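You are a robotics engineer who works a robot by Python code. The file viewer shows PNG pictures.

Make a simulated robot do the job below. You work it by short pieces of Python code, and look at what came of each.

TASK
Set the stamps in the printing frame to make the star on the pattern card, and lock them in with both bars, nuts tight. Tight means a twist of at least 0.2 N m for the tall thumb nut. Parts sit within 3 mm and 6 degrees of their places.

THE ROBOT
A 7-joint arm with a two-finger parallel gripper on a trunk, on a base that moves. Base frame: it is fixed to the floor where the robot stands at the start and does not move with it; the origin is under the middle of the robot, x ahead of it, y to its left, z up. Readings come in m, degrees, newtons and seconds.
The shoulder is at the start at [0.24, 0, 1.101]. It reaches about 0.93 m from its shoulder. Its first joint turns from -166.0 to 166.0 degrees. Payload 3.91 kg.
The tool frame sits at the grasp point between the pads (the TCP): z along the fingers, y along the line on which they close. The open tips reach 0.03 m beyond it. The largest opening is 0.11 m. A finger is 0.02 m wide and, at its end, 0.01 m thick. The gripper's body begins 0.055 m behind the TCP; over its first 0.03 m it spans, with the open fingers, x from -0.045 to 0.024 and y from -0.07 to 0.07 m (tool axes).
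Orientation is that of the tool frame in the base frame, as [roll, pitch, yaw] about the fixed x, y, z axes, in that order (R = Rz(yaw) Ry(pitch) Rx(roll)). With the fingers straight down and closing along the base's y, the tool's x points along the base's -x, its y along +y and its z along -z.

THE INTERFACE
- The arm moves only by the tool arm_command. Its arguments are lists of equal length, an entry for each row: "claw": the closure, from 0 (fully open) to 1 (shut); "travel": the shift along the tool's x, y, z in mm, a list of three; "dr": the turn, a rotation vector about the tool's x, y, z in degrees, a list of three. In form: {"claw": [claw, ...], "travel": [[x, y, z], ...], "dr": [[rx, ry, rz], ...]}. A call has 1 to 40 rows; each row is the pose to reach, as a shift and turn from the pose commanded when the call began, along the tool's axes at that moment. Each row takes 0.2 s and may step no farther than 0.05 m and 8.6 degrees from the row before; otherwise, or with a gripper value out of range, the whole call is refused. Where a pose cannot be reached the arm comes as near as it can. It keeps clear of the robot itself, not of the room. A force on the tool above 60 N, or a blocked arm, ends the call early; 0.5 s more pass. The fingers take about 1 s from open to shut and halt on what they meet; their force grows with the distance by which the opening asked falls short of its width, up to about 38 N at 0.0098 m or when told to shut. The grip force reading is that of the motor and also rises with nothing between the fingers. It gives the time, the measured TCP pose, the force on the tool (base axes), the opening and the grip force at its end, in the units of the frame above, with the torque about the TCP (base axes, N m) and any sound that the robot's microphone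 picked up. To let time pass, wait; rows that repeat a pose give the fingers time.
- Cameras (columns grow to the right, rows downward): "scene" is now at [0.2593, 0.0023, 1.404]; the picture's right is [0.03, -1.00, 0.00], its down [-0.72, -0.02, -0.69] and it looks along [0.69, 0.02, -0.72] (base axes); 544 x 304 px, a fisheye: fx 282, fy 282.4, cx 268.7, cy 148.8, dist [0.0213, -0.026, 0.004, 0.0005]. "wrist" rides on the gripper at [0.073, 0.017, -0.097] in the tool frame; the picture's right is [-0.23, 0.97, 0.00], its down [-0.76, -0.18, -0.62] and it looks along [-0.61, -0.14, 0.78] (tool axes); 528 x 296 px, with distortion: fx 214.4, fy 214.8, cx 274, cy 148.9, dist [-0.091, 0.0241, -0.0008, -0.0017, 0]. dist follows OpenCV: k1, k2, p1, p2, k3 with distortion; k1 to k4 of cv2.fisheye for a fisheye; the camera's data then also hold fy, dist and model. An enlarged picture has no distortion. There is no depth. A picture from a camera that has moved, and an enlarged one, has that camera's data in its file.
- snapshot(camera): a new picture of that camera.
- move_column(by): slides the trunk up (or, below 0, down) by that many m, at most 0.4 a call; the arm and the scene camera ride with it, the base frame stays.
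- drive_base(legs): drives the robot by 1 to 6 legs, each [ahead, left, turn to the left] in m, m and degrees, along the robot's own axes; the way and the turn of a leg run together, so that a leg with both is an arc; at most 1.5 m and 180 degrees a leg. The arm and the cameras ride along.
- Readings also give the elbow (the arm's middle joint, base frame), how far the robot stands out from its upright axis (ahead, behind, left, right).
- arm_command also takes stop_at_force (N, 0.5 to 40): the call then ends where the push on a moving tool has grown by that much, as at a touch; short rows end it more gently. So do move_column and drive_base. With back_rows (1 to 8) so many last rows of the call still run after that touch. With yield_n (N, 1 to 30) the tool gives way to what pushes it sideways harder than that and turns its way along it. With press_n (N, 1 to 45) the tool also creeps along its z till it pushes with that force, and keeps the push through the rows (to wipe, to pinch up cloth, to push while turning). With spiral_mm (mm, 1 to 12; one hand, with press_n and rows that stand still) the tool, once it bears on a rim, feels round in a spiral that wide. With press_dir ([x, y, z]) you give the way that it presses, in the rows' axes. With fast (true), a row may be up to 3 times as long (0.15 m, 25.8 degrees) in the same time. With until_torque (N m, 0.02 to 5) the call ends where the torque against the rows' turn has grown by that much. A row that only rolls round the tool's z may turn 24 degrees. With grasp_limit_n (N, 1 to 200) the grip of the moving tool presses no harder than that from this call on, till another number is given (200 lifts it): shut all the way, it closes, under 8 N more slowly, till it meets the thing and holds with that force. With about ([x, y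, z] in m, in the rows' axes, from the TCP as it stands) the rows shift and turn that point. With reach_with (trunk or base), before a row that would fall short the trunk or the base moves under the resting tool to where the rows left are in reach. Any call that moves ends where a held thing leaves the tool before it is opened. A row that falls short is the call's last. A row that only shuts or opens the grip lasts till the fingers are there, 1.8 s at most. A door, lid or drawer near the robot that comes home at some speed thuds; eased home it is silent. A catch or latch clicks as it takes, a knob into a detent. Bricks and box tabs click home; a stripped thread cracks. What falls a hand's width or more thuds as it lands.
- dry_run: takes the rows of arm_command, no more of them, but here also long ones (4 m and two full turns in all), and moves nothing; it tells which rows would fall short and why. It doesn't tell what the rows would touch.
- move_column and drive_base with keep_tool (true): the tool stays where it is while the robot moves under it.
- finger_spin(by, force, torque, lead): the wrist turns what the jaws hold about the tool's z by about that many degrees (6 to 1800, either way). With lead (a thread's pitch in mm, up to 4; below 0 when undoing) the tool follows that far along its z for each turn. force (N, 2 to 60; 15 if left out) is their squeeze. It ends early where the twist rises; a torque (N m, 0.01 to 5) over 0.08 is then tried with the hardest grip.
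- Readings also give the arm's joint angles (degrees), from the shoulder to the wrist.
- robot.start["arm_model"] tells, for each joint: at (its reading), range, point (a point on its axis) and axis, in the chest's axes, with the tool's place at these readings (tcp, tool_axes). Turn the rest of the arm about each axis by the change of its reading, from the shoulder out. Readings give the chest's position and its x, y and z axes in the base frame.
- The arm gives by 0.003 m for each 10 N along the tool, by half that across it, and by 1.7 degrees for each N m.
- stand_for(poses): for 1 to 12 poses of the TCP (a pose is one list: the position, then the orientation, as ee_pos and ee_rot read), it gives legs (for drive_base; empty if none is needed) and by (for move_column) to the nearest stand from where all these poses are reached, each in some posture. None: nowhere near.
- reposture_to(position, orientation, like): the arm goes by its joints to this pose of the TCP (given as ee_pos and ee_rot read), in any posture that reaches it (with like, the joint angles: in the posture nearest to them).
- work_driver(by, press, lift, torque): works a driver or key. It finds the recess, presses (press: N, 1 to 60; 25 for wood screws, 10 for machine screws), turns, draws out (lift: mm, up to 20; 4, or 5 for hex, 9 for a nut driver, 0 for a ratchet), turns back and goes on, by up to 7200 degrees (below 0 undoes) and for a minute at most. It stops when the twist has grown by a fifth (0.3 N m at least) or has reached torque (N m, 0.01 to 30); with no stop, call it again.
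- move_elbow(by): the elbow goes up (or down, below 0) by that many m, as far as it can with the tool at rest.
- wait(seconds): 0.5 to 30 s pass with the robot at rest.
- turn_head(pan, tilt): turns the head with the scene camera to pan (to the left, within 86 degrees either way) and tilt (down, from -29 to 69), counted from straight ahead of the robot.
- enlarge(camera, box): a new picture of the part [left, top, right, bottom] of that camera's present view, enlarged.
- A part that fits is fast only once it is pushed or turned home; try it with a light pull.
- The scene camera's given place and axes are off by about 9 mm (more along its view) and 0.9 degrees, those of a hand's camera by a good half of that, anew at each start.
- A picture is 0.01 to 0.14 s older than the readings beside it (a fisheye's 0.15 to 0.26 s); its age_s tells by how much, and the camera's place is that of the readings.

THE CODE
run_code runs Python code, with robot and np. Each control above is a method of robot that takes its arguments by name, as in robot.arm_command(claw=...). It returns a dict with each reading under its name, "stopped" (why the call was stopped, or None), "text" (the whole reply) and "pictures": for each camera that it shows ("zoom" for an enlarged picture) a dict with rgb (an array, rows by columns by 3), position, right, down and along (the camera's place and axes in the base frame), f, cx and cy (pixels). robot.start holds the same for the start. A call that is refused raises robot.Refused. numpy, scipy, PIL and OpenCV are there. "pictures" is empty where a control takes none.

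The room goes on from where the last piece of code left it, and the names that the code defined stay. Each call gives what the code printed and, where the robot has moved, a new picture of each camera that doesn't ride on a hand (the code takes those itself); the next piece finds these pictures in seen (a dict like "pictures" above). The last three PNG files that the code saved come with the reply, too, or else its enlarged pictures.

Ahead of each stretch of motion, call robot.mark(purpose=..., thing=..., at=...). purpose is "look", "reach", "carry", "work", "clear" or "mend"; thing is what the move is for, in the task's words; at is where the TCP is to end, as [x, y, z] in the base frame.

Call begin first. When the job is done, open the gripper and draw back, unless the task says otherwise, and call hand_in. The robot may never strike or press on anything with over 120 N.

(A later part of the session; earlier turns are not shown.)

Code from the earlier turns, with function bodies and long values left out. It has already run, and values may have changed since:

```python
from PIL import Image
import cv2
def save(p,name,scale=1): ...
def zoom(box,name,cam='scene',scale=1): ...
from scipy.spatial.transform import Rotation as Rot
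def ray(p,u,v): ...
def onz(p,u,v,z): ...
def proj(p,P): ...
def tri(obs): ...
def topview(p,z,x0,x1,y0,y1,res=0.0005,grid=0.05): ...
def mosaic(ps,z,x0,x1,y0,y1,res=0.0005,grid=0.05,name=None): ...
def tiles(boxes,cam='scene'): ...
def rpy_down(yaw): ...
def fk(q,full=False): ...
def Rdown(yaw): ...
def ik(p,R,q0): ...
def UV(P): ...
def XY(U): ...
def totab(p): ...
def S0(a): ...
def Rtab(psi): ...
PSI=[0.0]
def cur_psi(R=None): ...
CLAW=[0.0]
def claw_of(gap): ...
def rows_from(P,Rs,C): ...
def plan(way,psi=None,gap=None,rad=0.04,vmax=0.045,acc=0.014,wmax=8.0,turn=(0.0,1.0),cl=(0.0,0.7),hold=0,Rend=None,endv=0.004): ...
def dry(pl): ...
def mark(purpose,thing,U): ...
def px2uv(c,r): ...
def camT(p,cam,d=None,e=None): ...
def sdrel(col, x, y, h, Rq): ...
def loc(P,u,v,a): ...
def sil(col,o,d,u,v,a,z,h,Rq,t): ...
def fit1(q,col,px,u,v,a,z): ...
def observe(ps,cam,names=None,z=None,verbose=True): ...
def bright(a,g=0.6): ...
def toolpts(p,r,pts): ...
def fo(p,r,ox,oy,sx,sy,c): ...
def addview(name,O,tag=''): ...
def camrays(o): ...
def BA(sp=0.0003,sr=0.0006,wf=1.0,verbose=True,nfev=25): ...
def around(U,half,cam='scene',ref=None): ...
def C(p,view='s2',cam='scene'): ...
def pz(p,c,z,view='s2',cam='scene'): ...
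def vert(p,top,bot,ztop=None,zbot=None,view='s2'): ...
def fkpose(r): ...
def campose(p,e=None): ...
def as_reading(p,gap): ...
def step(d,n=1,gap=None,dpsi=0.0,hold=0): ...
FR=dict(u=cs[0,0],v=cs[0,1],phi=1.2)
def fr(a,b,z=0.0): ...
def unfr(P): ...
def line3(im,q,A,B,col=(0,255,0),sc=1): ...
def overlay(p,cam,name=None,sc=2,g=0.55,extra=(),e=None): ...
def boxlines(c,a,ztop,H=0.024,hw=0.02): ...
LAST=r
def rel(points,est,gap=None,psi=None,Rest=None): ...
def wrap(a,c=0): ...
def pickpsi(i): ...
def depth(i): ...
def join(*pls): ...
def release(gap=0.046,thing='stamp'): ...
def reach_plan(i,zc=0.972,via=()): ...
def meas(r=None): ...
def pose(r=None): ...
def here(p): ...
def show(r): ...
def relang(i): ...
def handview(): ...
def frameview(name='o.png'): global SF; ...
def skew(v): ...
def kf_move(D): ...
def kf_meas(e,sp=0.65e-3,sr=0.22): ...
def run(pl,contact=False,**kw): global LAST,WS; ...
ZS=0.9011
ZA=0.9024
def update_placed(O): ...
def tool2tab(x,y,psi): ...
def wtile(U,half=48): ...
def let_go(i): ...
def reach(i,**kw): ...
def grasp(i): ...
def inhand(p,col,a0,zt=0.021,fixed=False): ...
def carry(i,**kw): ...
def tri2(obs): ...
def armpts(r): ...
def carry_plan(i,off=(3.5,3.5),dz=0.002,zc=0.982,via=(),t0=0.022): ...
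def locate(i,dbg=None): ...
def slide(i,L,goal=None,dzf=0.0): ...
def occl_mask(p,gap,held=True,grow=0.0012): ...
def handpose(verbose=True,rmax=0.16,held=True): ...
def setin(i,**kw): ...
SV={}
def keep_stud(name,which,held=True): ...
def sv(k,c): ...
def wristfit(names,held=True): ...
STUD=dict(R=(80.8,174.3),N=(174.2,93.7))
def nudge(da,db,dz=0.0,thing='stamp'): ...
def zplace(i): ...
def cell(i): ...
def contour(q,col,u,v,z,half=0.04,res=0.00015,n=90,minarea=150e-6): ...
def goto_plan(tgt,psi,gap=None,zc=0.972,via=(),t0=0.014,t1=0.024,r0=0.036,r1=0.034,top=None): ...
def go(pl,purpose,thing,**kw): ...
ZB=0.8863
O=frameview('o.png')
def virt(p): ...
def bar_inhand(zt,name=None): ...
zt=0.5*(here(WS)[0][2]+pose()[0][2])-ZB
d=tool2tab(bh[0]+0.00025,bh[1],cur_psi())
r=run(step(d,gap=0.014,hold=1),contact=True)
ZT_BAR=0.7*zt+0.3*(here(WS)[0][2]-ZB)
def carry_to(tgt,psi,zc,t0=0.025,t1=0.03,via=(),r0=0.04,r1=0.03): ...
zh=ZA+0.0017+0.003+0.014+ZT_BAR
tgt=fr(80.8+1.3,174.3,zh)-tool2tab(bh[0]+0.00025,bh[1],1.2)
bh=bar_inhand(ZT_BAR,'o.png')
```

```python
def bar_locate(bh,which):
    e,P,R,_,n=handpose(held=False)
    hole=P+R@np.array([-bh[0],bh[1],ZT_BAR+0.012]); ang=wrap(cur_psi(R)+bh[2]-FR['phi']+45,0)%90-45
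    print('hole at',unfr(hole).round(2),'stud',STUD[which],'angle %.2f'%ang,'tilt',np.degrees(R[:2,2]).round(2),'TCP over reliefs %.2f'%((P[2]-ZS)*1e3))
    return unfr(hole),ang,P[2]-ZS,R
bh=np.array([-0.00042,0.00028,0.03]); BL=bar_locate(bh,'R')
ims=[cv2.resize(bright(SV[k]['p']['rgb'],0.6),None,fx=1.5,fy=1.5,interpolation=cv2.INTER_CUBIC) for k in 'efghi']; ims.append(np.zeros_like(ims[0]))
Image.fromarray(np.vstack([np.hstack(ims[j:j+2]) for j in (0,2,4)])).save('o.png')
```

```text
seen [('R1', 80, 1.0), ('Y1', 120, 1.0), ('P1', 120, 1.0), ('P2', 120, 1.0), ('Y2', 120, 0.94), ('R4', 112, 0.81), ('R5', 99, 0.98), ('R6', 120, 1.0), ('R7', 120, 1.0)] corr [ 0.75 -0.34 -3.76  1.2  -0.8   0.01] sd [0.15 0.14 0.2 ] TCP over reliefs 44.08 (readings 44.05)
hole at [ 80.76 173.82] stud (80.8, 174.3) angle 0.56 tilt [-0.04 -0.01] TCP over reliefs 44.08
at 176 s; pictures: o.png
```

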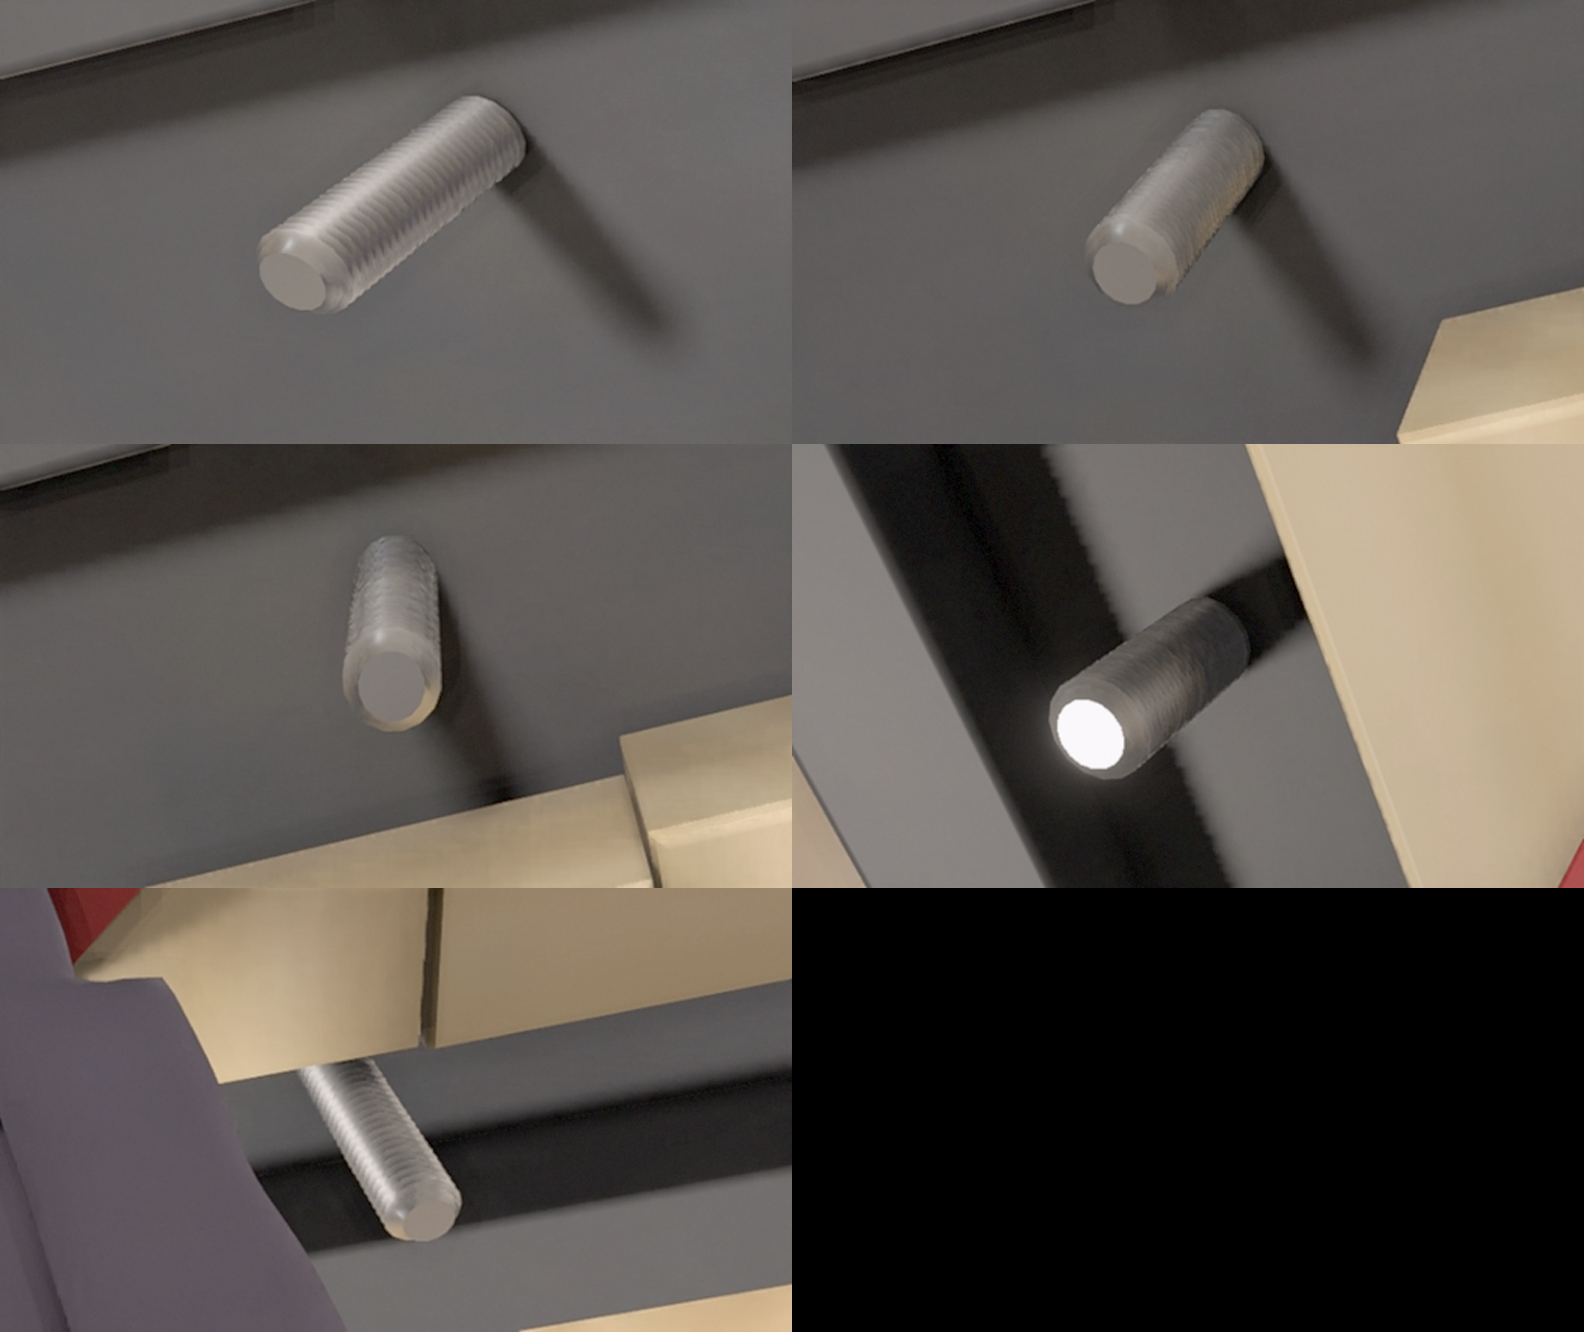

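```python
XN,e=tri([sv('e',(293,281)),sv('f',(1125,273)),sv('g',(391,685)),sv('h',(1090,734)),sv('b',(988,628))]); print('N',unfr(XN),XN[2]-ZS,np.round(e,5))
XR,e=tri([sv('a',(382,297)),sv('c',(301,768)),sv('i',(429,1219))]); print('R',unfr(XR),XR[2]-ZS,np.round(e,5))
STUD=dict(R=tuple(unfr(XR).round(2)),N=tuple(unfr(XN).round(2)))
def bar_lower(BL,goal,thing,hend=0.0314):
    c,ang,h,R=BL; d=fr(*goal)-fr(*c); p0,R0=pose(); dz=hend-h
    fs=[(0.8,0.05),(1,0.15),(1,0.3),(1,0.45),(1,0.65),(1,0.85),(1,1),(1,1)]
    pl=dict(P=[p0+d*a+np.array([0,0,dz*b]) for a,b in fs],Rs=[Rot.from_euler('z',-ang*a,degrees=True).as_matrix()@R0 for a,b in fs],C=[CLAW[0]]*len(fs),psi=PSI[0]-ang)
    mark('carry',thing,pl['P'][-1]); return run(pl,contact=True,stop_at_force=4)
r=bar_lower(BL,np.array(STUD['R'])+[0,0.3],'short bar'); BL=bar_locate(bh,'R'); bar_inhand(ZT_BAR,'o.png'); save(WS,'w.png',2)
```

```text
N [174.3746  93.432 ] 0.0022130449509139005 [0.0001 0.0003 0.0004 0.0003 0.0003]
R [ 80.8132 174.471 ] 0.0017235688731113141 [0.0002 0.0001 0.0002]
meas-cmd [0.14 0.12 0.38 0.24 0.04 0.2 ]
t 177.9 uvz [0.722  0.4755 0.9342] psi 1.40 tilt [-0.01  0.3 ] F [-0.5  3.1  0.7] T [0.08, 0.02, -0.01] gap 0.0248 grip 37.9 q [27.1, 97.3, -88.6, 109.7, -82.5, 88.6, -98.5] elb [0.643 0.117 1.142]
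  seen [('R1', 82, 1.0), ('Y1', 120, 1.0), ('P1', 120, 1.0), ('P2', 120, 1.0), ('Y2', 120, 0.98), ('R4', 99, 0.58), ('R5', 98, 0.76), ('R6', 120, 1.0), ('R7', 120, 0.97)] corr [ 0.97 -0.94 -2.98  0.38  0.61  0.85] sd [0.14 0.13 0.19] TCP over reliefs 32.70 (readings 31.79)
hole at [ 80.63 175.01] stud (np.float64(80.81), np.float64(174.47)) angle 0.09 tilt [-0.02  0.22] TCP over reliefs 32.70
edges 15.35 -12.30 mm, width 27.65, slopes 0.65 0.00 deg; hole du -0.60 dv 0.30 r 3.80
at 178 s; pictures: scene, o.png, w.png
```

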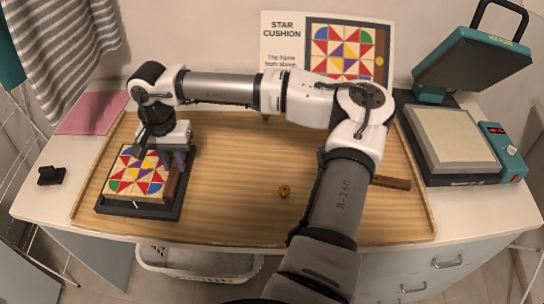

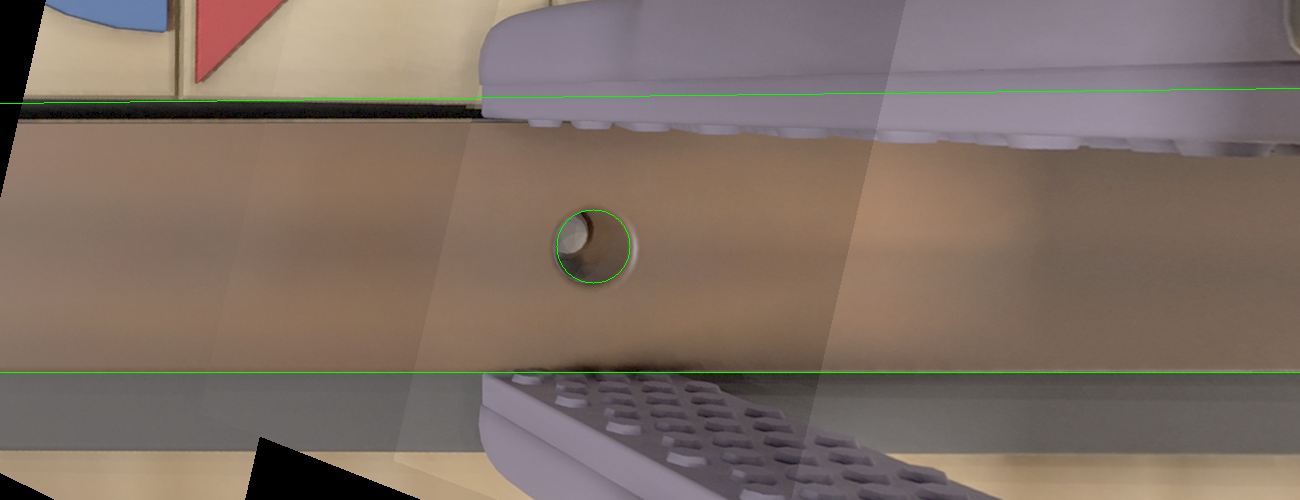

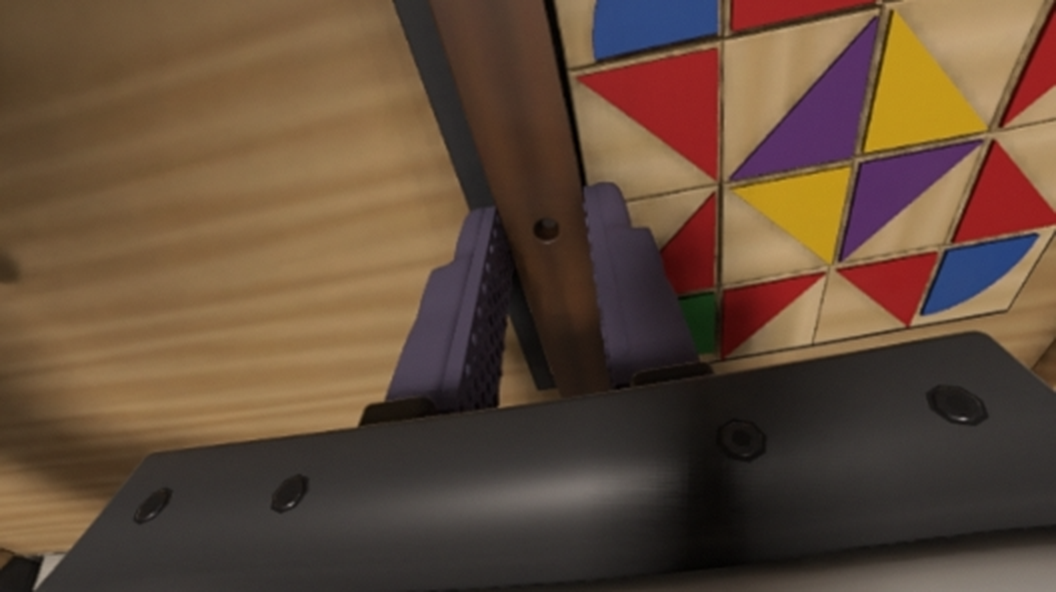

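```python
nudge(0.1,-1.1,-0.001,'short bar'); BL=bar_locate(bh,'R')
```

```text
meas-cmd [ 1.37 -0.32 -0.13  0.04  0.07  0.13]
t 178.6 uvz [0.7232 0.4757 0.9326] psi 1.40 tilt [-0.1  0.1] F [0.8 0.7 0.9] T [0.02, 0.02, -0.01] gap 0.0248 grip 37.9 q [26.9, 97.3, -88.8, 109.6, -82.6, 88.7, -98.4] elb [0.646 0.118 1.142]
  seen [('R1', 81, 1.0), ('Y1', 120, 1.0), ('P1', 120, 1.0), ('P2', 120, 1.0), ('Y2', 120, 0.97), ('R4', 96, 0.57), ('R5', 96, 0.82), ('R6', 120, 1.0), ('R7', 120, 0.85)] corr [ 0.75 -0.58 -1.39 -0.62 -0.43  0.8 ] sd [0.14 0.13 0.19] TCP over reliefs 31.37 (readings 30.54)
hole at [ 80.62 174.93] stud (np.float64(80.81), np.float64(174.47)) angle 0.05 tilt [-0.01  0.02] TCP over reliefs 31.37
at 179 s; pictures: scene, 745_zoom.png, 746_zoom.png, 747_zoom.png
```

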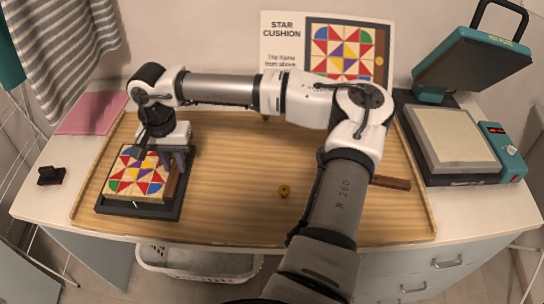

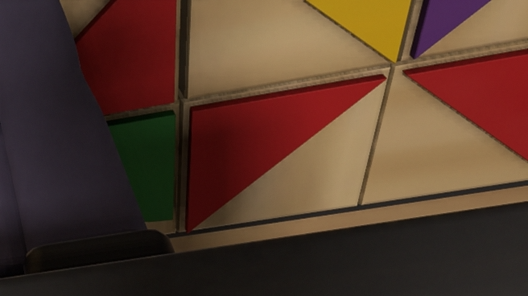

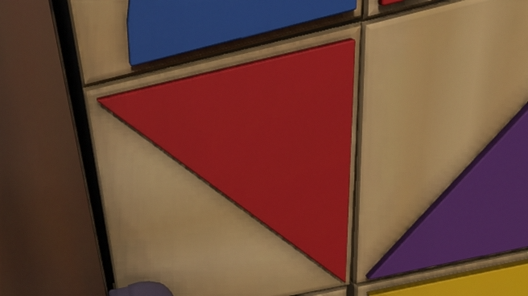

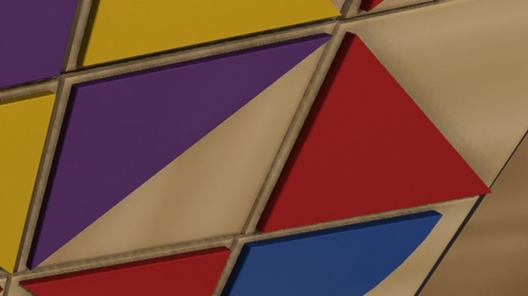

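```python
nudge(0.1,-0.75,0.0,'short bar'); BL=bar_locate(bh,'R'); bar_inhand(ZT_BAR,'o.png')
```

```text
meas-cmd [ 0.48 -0.76  0.29  0.06  0.09  0.15]
t 179.3 uvz [0.7233 0.4764 0.9336] psi 1.40 tilt [-0.1  0.1] F [-0.4 -0.2 -0.1] T [0.01, 0.02, -0.04] gap 0.0248 grip 37.7 q [26.7, 97.3, -88.8, 109.5, -82.6, 88.7, -98.3] elb [0.646 0.122 1.142]
  seen [('R1', 80, 1.0), ('Y1', 120, 1.0), ('P1', 120, 1.0), ('P2', 120, 1.0), ('Y2', 120, 0.98), ('R4', 95, 0.55), ('R5', 94, 0.6), ('R6', 120, 1.0), ('R7', 120, 0.97)] corr [ 0.3  -0.62 -1.52  1.44  0.77  0.15] sd [0.14 0.13 0.19] TCP over reliefs 30.94 (readings 30.75)
hole at [ 80.62 173.9 ] stud (np.float64(80.81), np.float64(174.47)) angle 0.07 tilt [-0.04  0.03] TCP over reliefs 30.94
edges 11.35 -12.30 mm, width 23.65, slopes -1.35 0.00 deg; hole du -0.80 dv 0.30 r 3.80
at 179 s; pictures: scene, o.png
```

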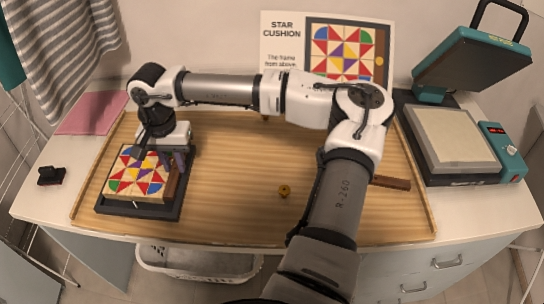

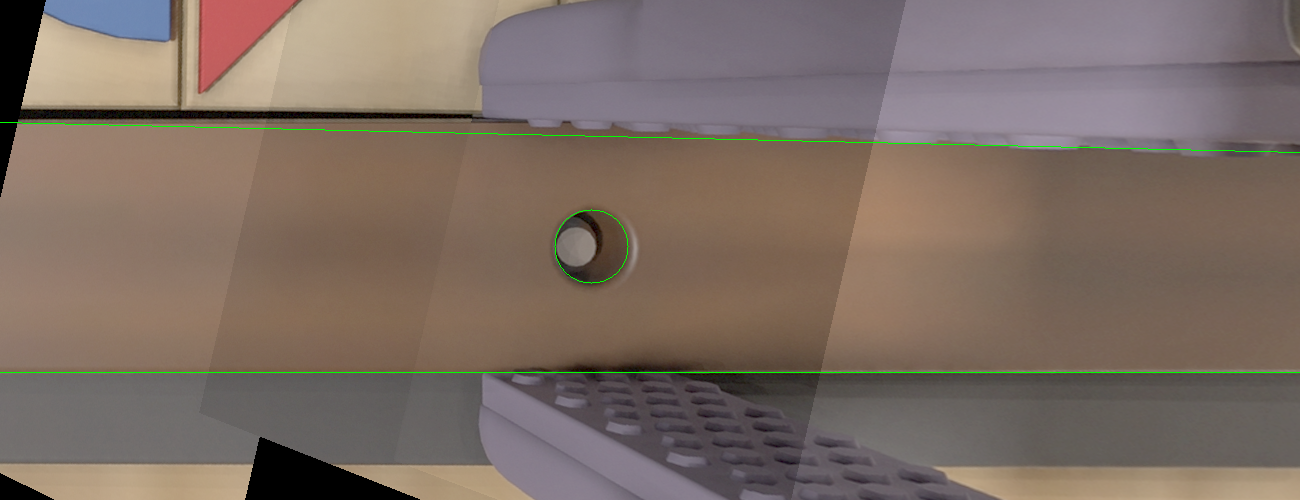

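```python
mark('clear','short bar',pose()[0]); r=run(step([0,0,0],gap=0.031,hold=1),contact=True); save(WS,'w.png',2)
z=around(fr(80,174,0.89),45,ref=seen['scene']); save(z,'o.png',2)
```

```text
meas-cmd [-0.48 -0.23  0.39  0.04  0.06  0.21]
t 180.5 uvz [0.7219 0.4768 0.9337] psi 1.40 tilt [-0.1  0.1] F [ 0.6 -0.2 -0.6] T [0.03, -0.01, 0.03] gap 0.031 grip 0.1 q [26.7, 97.3, -88.8, 109.7, -82.6, 88.7, -98.2] elb [0.646 0.122 1.142]
   >> mean force: [-0.05, 0.09, 0.05]
at 181 s; pictures: scene, w.png, o.png
```

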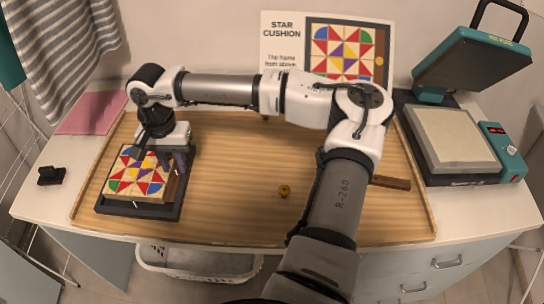

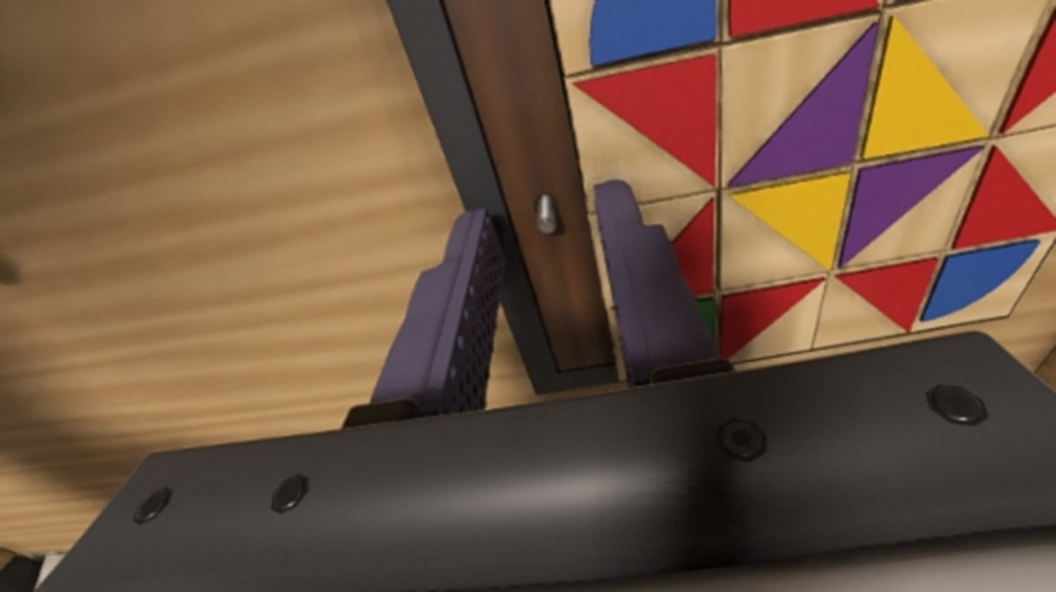

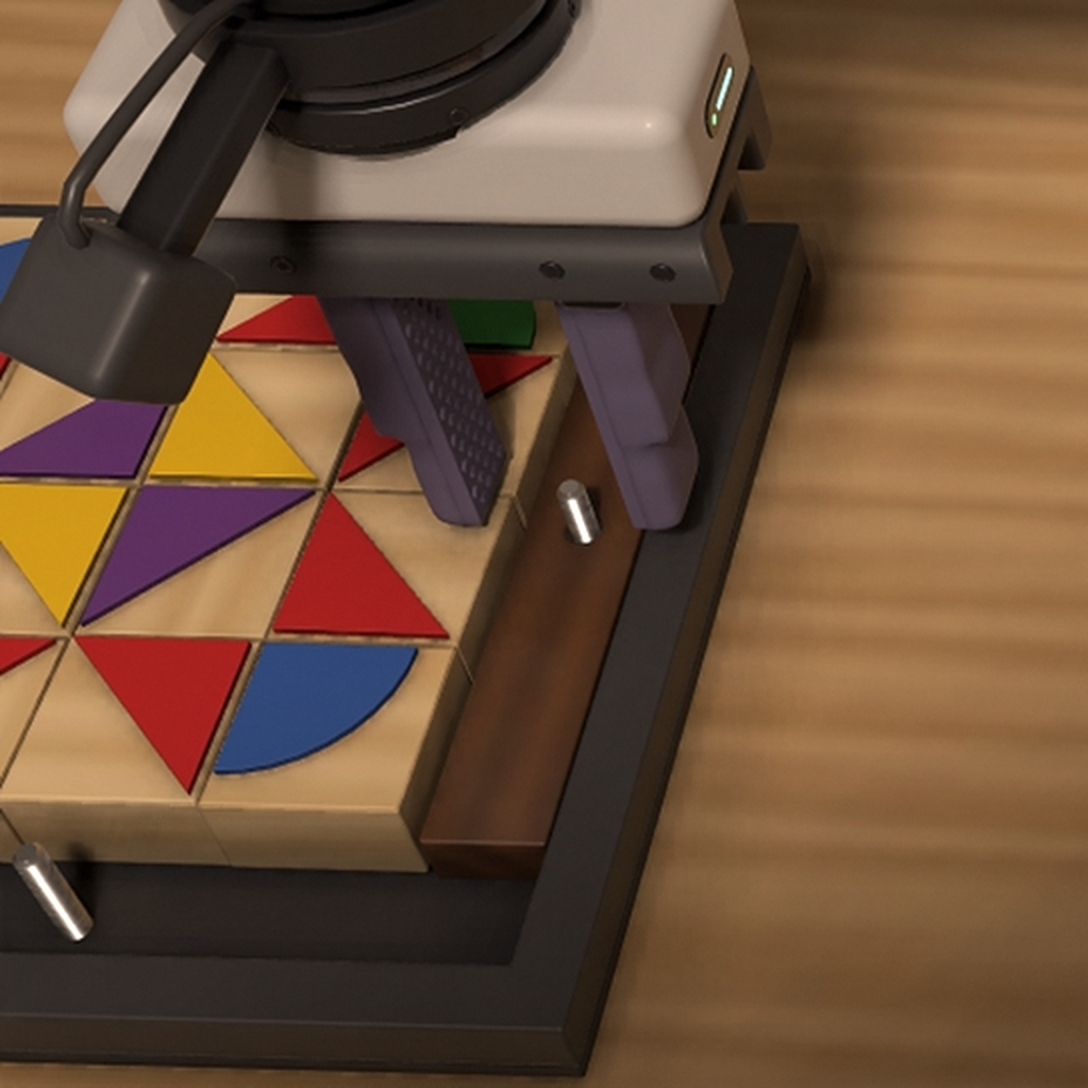

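```python
q=camT(z,'scene'); print('short bar near end',unfr(onz(q,421/2,841/2,ZS-0.011)),unfr(onz(q,543/2,845/2,ZS-0.011)),'foot',unfr(onz(q,437/2,877/2,ZS-0.025)),'stamp foot',unfr(onz(q,427/2,871/2,ZS-0.025)))
go(goto_plan([0.7354,0.0004,ZB-0.0045+0.03],-101.25,gap=0.040),'reach','long bar')
O=frameview('o.png'); update_placed(O)
zt=0.5*(here(WS)[0][2]+pose()[0][2])-ZB; print(zt)
bh=bar_inhand(zt,'o2.png')
```

```text
short bar near end [161.7614 162.955 ] [161.9658 187.4282] foot [161.34   162.2403] stamp foot [160.0037 159.8091]
meas-cmd [-0.04  0.53  0.11  0.05  0.05 -0.04]
t 184.3 uvz [0.7353 0.0017 0.9118] psi -101.20 tilt [-0.1   0.02] F [0.8 1.2 0.3] T [0.02, -0.01, 0.03] gap 0.0399 grip 0.1 q [83.3, 95.8, -91.8, 105.1, -84.8, 86.8, -56.8] elb [ 0.387 -0.099  1.135]
R1 frame pos [ 60.2  141.52] angle 0.09 res 0.05 1.00
Y1 frame pos [100.36  59.98] angle -0.54 res 0.10 0.99
B1 frame pos [140.73 140.35] angle -0.03 res 0.06 1.00
G1 frame pos [140.09  19.58] angle -0.19 res 0.05 1.00
G2 frame pos [ 19.97 141.07] angle -0.22 res 0.05 1.00
R2 frame pos [99.96 19.74] angle 0.17 res 0.05 1.00
P1 frame pos [60.35 59.84] angle 0.08 res 0.04 1.00
P2 frame pos [100.13 100.36] angle 0.10 res 0.12 1.00
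Y2 frame pos [60.07 99.74] angle 0.01 res 0.18 1.00
R3 frame pos [141.04  59.84] angle -0.16 res 0.14 1.00
R4 frame pos [19.83 60.64] angle 0.06 res 0.06 1.00
R5 frame pos [ 19.85 100.91] angle -0.07 res 0.04 1.00
R6 frame pos [100.27 140.62] angle -0.76 res 0.06 1.00
R7 frame pos [59.98 19.89] angle 0.19 res 0.05 1.00
B2 frame pos [19.98 20.33] angle 0.34 res 0.08 1.00
R8 frame pos [140.1 100. ] angle -0.05 res 0.11 1.00
0.025567344179219798
edges 13.95 -11.70 mm, width 25.65, slopes 0.05 0.20 deg; hole du -0.90 dv 1.10 r 3.30
at 184 s; pictures: scene, o.png, o2.png
```

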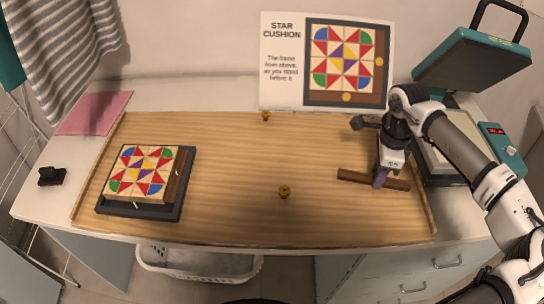

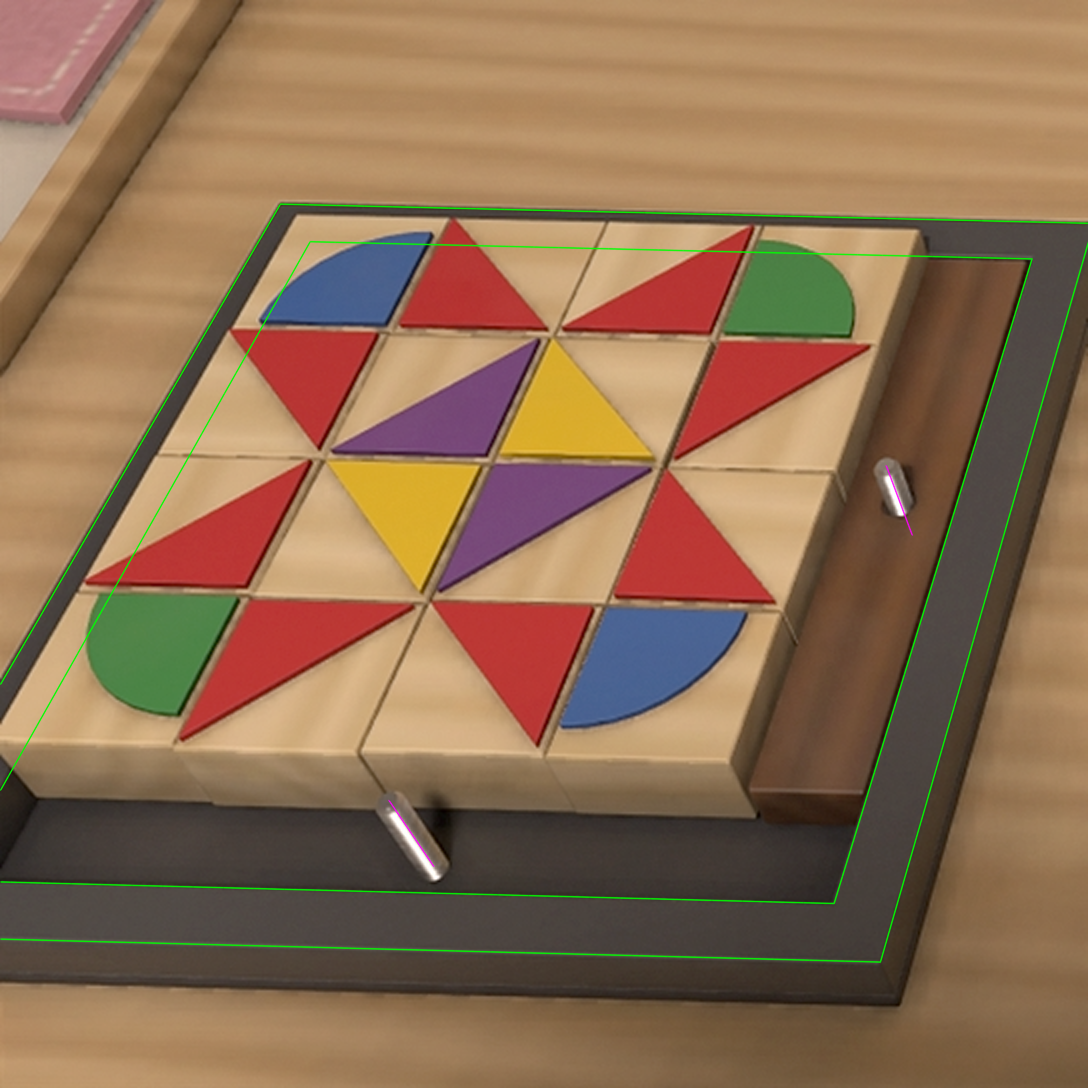

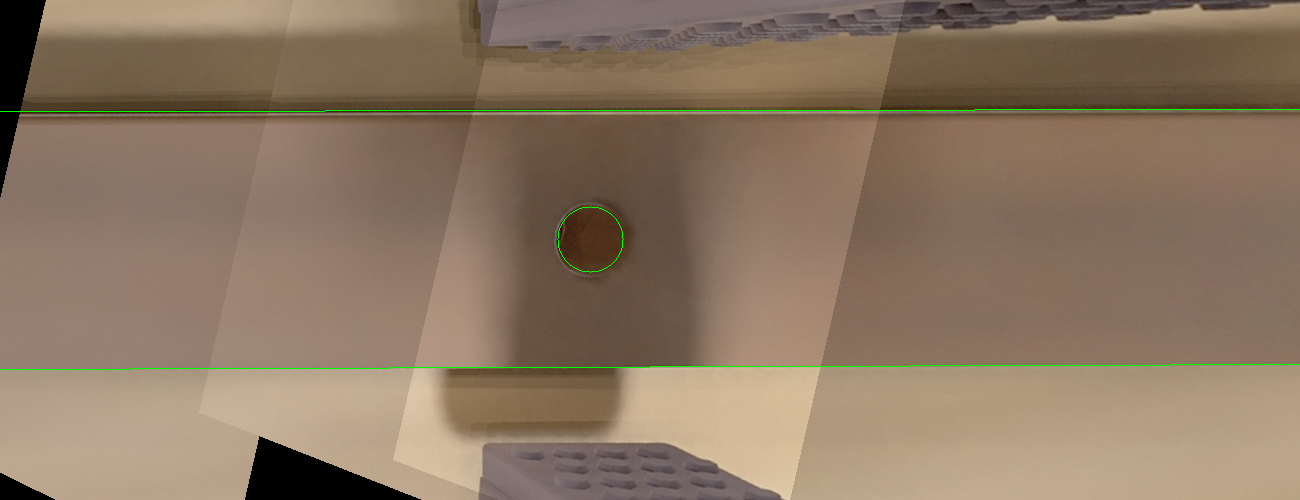

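```python
zz=around(fr(165,170,0.885),20,ref=seen['scene']); q=camT(zz,'scene')
ims=[mosaic([q],zp_,fr(195,0)[0],fr(140,0)[0],fr(165,200)[1],fr(165,145)[1],res=0.0001,grid=None) for zp_ in (ZS-0.0115,)]
im=cv2.resize(bright(zz['rgb'],0.6),None,fx=5,fy=5,interpolation=cv2.INTER_CUBIC)
zb=ZS-0.011; zf=ZS-0.025
for A,B in [(fr(160.8,162,zb),fr(160.8,187,zb)),(fr(160.8,162,zf),fr(160.8,187,zf)),(fr(160.7,125,zf),fr(160.7,160.4,zf)),(fr(160.7,125,ZS-0.001),fr(160.7,160.4,ZS-0.001)),(fr(187.4,125,ZS-0.012),fr(187.4,187.4,ZS-0.012)),(fr(140,187.4,ZS-0.012),fr(187.4,187.4,ZS-0.012))]:
    for t in (0,0.4,0.8): line3(im,q,A+(B-A)*t,A+(B-A)*(t+0.2),(0,255,0),5)
c=((proj(q,fr(165,165,0.885))[0]+.5)*5).astype(int); Image.fromarray(im[c[1]-500:c[1]+500,c[0]-650:c[0]+650]).save('o.png')
```

```text
at 184 s; pictures: o.png
```

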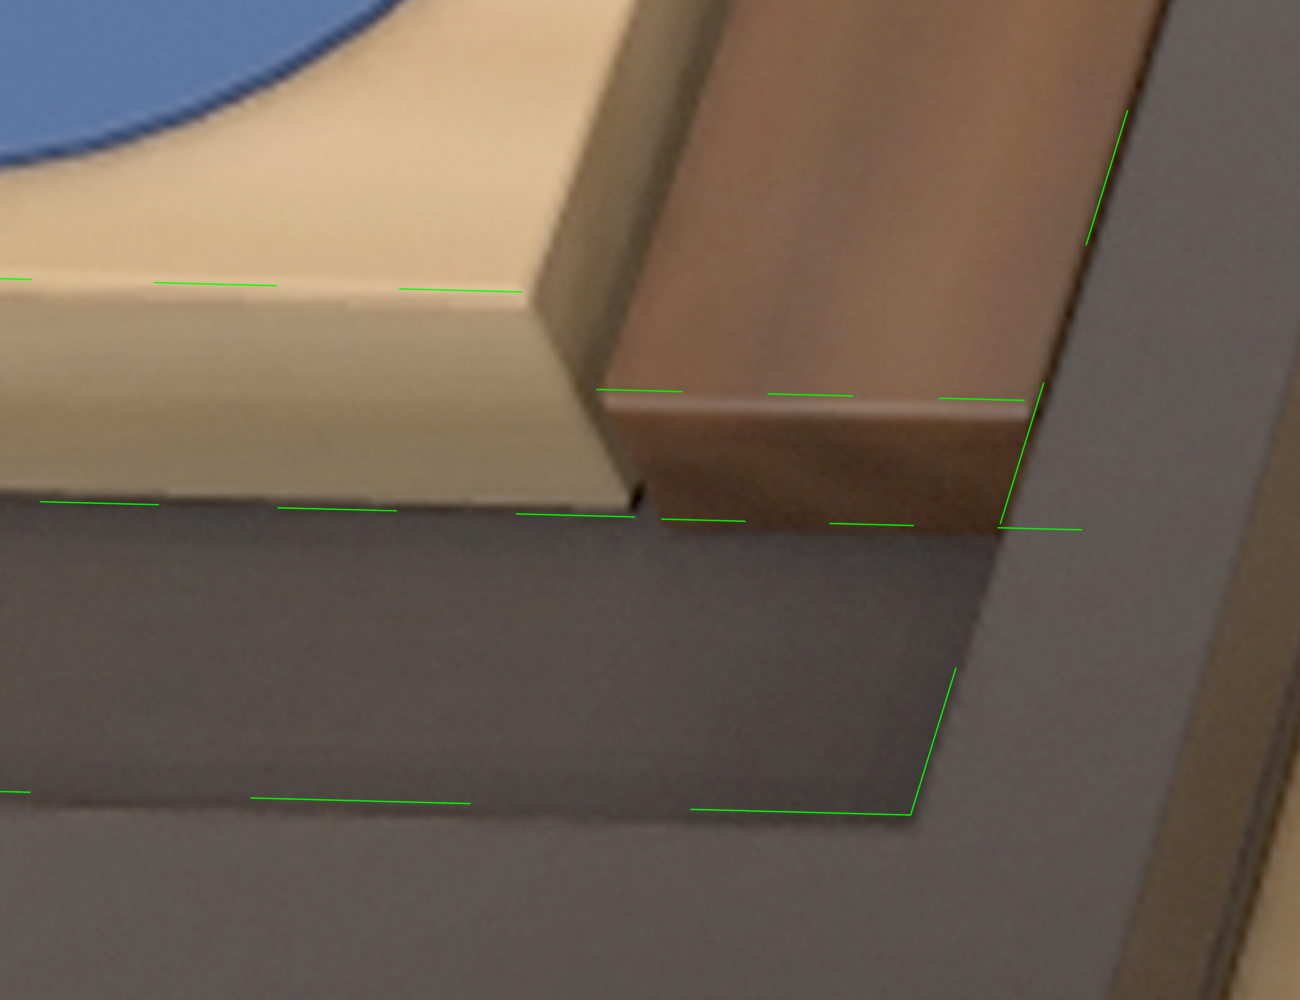

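```python
d=tool2tab(-0.00065,0.0009,cur_psi()); mark('reach','long bar',pose()[0]+d)
r=run(step(d,gap=0.014,hold=1),contact=True); assert 0.021<r['finger_gap']<0.027
ZT_BAR=0.7*zt+0.3*(here(WS)[0][2]-ZB); bh=bar_inhand(ZT_BAR); bh=np.array([bh[0]+0.0002,0.0002,0.0])
zh=ZA+0.002+0.003+0.014+ZT_BAR
tgt=fr(STUD['N'][0]+1.2,STUD['N'][1],zh)-tool2tab(bh[0],bh[1],-88.8)
go(carry_to(tgt,-88.8,0.985),'carry','long bar'); save(WS,'w.png',2); b2=bar_inhand(ZT_BAR,'o.png'); BL=bar_locate(bh,'N')
```

```text
meas-cmd [-0.23 -1.63 -0.45  0.    0.04  0.  ]
t 185.0 uvz [ 0.7356 -0.0001  0.9116] psi -101.20 tilt [ 0. -0.] F [-0.8 -0.5  0.6] T [-0.01, 0.07, -0.02] gap 0.0249 grip 38.6 q [83.2, 95.8, -91.8, 104.9, -84.8, 86.8, -56.9] elb [ 0.392 -0.105  1.132]
edges 12.30 -12.45 mm, width 24.75, slopes -1.00 0.25 deg; hole du -0.80 dv 0.30 r 3.30
meas-cmd [ 1.23 -1.01 -1.11  0.08 -0.12  0.03]
t 189.1 uvz [0.6281 0.5536 0.946 ] psi -88.70 tilt [0.2 0.1] F [-0.7  0.1 -0.6] T [-0.01, 0.0, 0.0] gap 0.0249 grip 38.2 q [15.4, 104.6, -90.8, 115.8, -77.3, 82.9, 8.7] elb [0.653 0.196 1.186]
edges 12.25 -12.50 mm, width 24.75, slopes -1.05 0.25 deg; hole du 0.10 dv 0.20 r 3.80
  seen [('R1', 120, 1.0), ('Y1', 120, 0.94), ('B1', 63, 1.0), ('P1', 120, 1.0), ('P2', 120, 1.0), ('Y2', 120, 0.78), ('R3', 120, 1.0), ('R5', 120, 0.72), ('R6', 114, 1.0), ('R8', 90, 1.0)] corr [-0.11 -0.71 -2.2   1.21  0.02  0.55] sd [0.14 0.15 0.18] TCP over reliefs 44.29 (readings 43.73)
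hole at [172.82  94.82] stud (np.float64(174.37), np.float64(93.43)) angle -0.17 tilt [0.08 0.06] TCP over reliefs 44.29
at 189 s; pictures: scene, w.png, o.png
```

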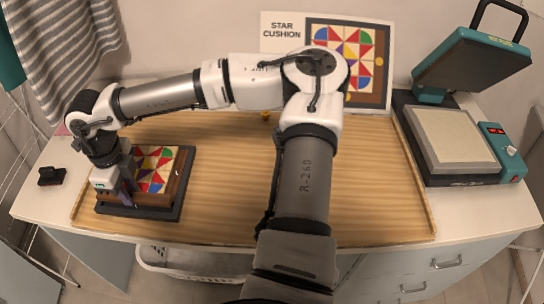

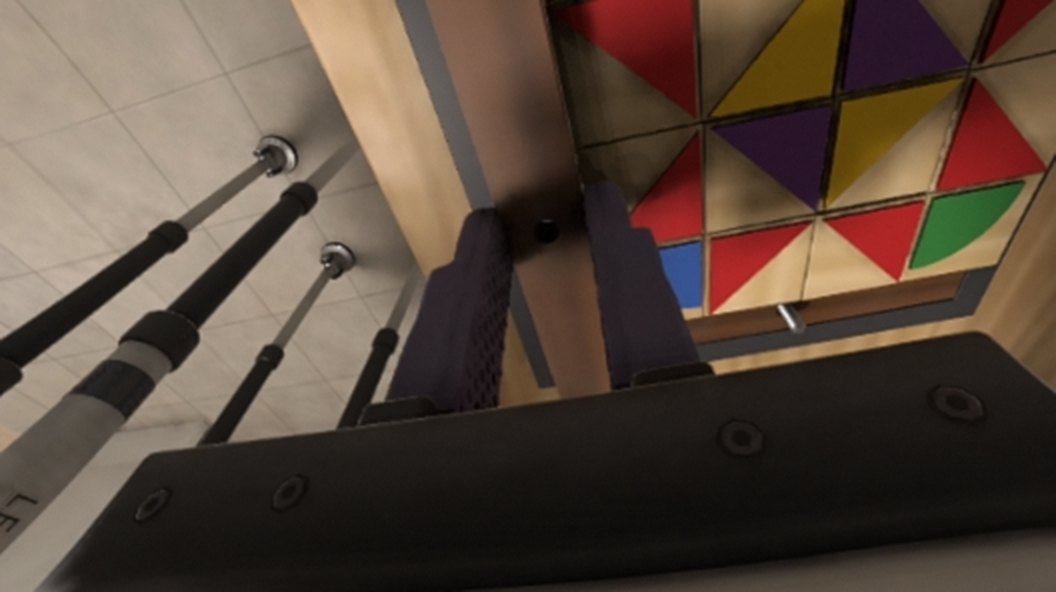

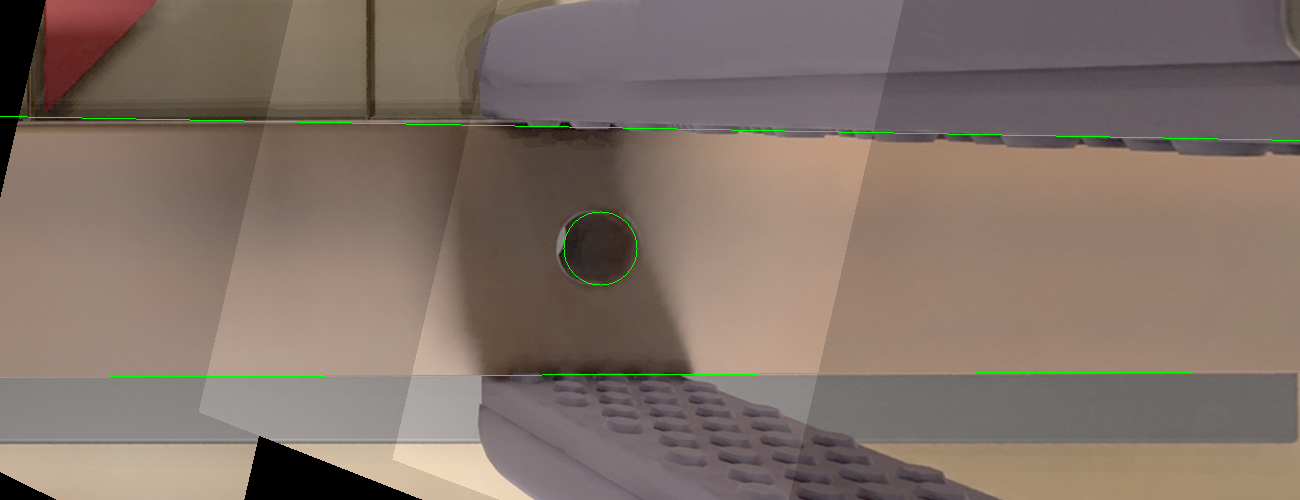

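```python
bh=np.array([-0.0002,0.0001,0.33]); BL=bar_locate(bh,'N')
def bar_lower(BL,goal,thing,hend=0.0314):
    c,ang,h,R=BL; d=fr(*goal)-fr(*c); p0,R0=pose(); dz=hend-h
    fs=[(0.8,0.02),(1,0.08),(1,0.18),(1,0.3),(1,0.45),(1,0.65),(1,0.85),(1,1),(1,1)]
    pl=dict(P=[p0+d*a+np.array([0,0,dz*b]) for a,b in fs],Rs=[Rot.from_euler('z',-ang*a,degrees=True).as_matrix()@R0 for a,b in fs],C=[CLAW[0]]*len(fs),psi=PSI[0]-ang)
    mark('carry',thing,pl['P'][-1]); return run(pl,contact=True,stop_at_force=4)
r=bar_lower(BL,np.array(STUD['N'])+[0.0,0.0],'long bar'); BL=bar_locate(bh,'N'); bar_inhand(ZT_BAR,'o.png')
```

```text
seen [('R1', 120, 1.0), ('Y1', 120, 0.92), ('B1', 63, 1.0), ('P1', 120, 1.0), ('P2', 120, 1.0), ('Y2', 120, 0.89), ('R3', 120, 1.0), ('R5', 120, 0.75), ('R6', 114, 1.0), ('R8', 89, 1.0)] corr [-0.01 -0.76 -2.19  1.2   0.01  0.56] sd [0.14 0.15 0.18] TCP over reliefs 44.29 (readings 43.73)
hole at [172.92  95.22] stud (np.float64(174.37), np.float64(93.43)) angle 0.16 tilt [0.08 0.06] TCP over reliefs 44.29
meas-cmd [-0.09  0.09  0.6   0.1  -0.15  0.19]
t 191.1 uvz [0.626  0.5561 0.9341] psi -88.70 tilt [0.2 0.1] F [ 0.9  0.5 -0.2] T [0.04, 0.02, -0.02] gap 0.0249 grip 37.9 q [14.7, 103.8, -92.2, 116.1, -78.6, 82.0, 9.5] elb [0.657 0.197 1.183]
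  seen [('R1', 114, 1.0), ('Y1', 120, 0.88), ('B1', 64, 1.0), ('P1', 120, 1.0), ('P2', 120, 1.0), ('Y2', 120, 0.96), ('R3', 120, 1.0), ('R6', 115, 1.0), ('R8', 91, 1.0)] corr [-0.04  0.13 -1.75  1.64 -0.37  0.27] sd [0.14 0.14 0.17] TCP over reliefs 31.86 (readings 31.58)
hole at [175.39  92.68] stud (np.float64(174.37), np.float64(93.43)) angle 0.18 tilt [0.11 0.08] TCP over reliefs 31.86
edges 11.30 -12.55 mm, width 23.85, slopes -1.10 0.15 deg; hole du -0.90 dv 0.30 r 3.20
at 191 s; pictures: scene, o.png
```

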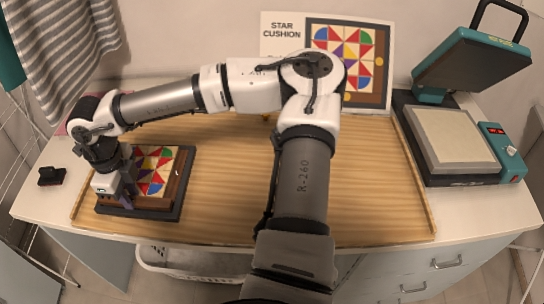

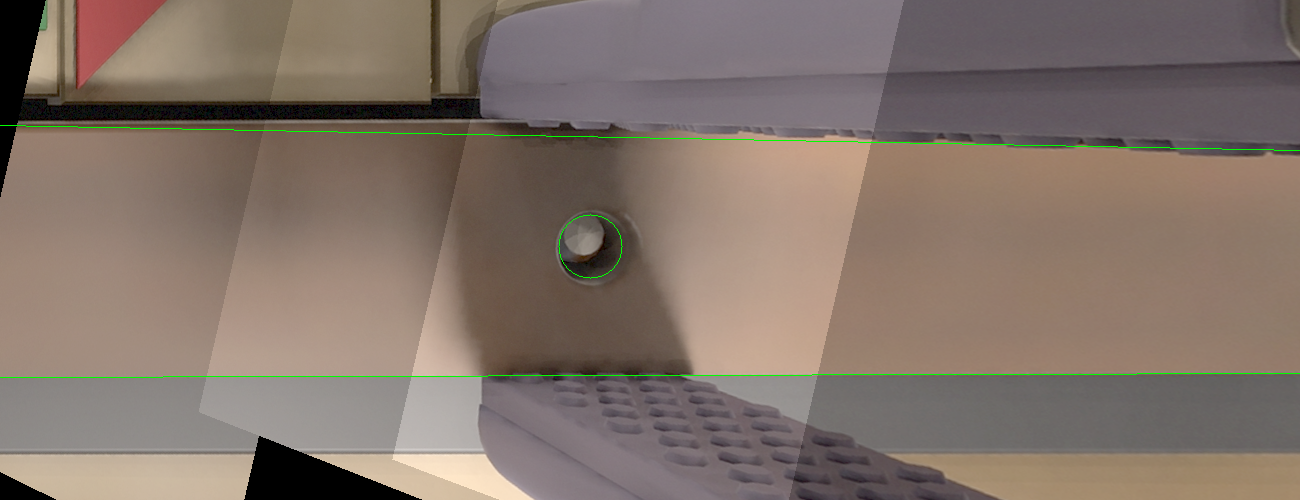

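```python
d=fr(-0.85,0.55)-fr(0,0); d[2]=-0.0003; mark('carry','long bar',pose()[0]+d)
run(step(d,n=2,hold=1,dpsi=-0.2),contact=True); BL=bar_locate(bh,'N'); bar_inhand(ZT_BAR,'o.png')
```

```text
meas-cmd [-0.81  0.04 -0.2   0.14 -0.12 -0.18]
t 191.9 uvz [0.6257 0.555  0.933 ] psi -89.30 tilt [0.1 0.1] F [-0.2 -0.1 -0.9] T [-0.01, 0.0, 0.0] gap 0.0249 grip 38.4 q [14.7, 103.7, -92.4, 116.0, -78.7, 81.9, 9.9] elb [0.657 0.197 1.183]
  seen [('R1', 114, 0.98), ('Y1', 120, 0.9), ('B1', 64, 1.0), ('P1', 120, 1.0), ('P2', 120, 0.99), ('Y2', 120, 0.99), ('R3', 120, 1.0), ('R6', 113, 1.0), ('R8', 90, 0.99)] corr [-0.33  0.28 -0.66  1.58 -0.27 -0.11] sd [0.14 0.14 0.17] TCP over reliefs 30.79 (readings 30.88)
hole at [174.8   92.68] stud (np.float64(174.37), np.float64(93.43)) angle -0.30 tilt [0.14 0.14] TCP over reliefs 30.79
edges 11.30 -12.55 mm, width 23.85, slopes -1.10 0.15 deg; hole du -0.80 dv 0.30 r 3.30
at 192 s; pictures: scene, o.png
```

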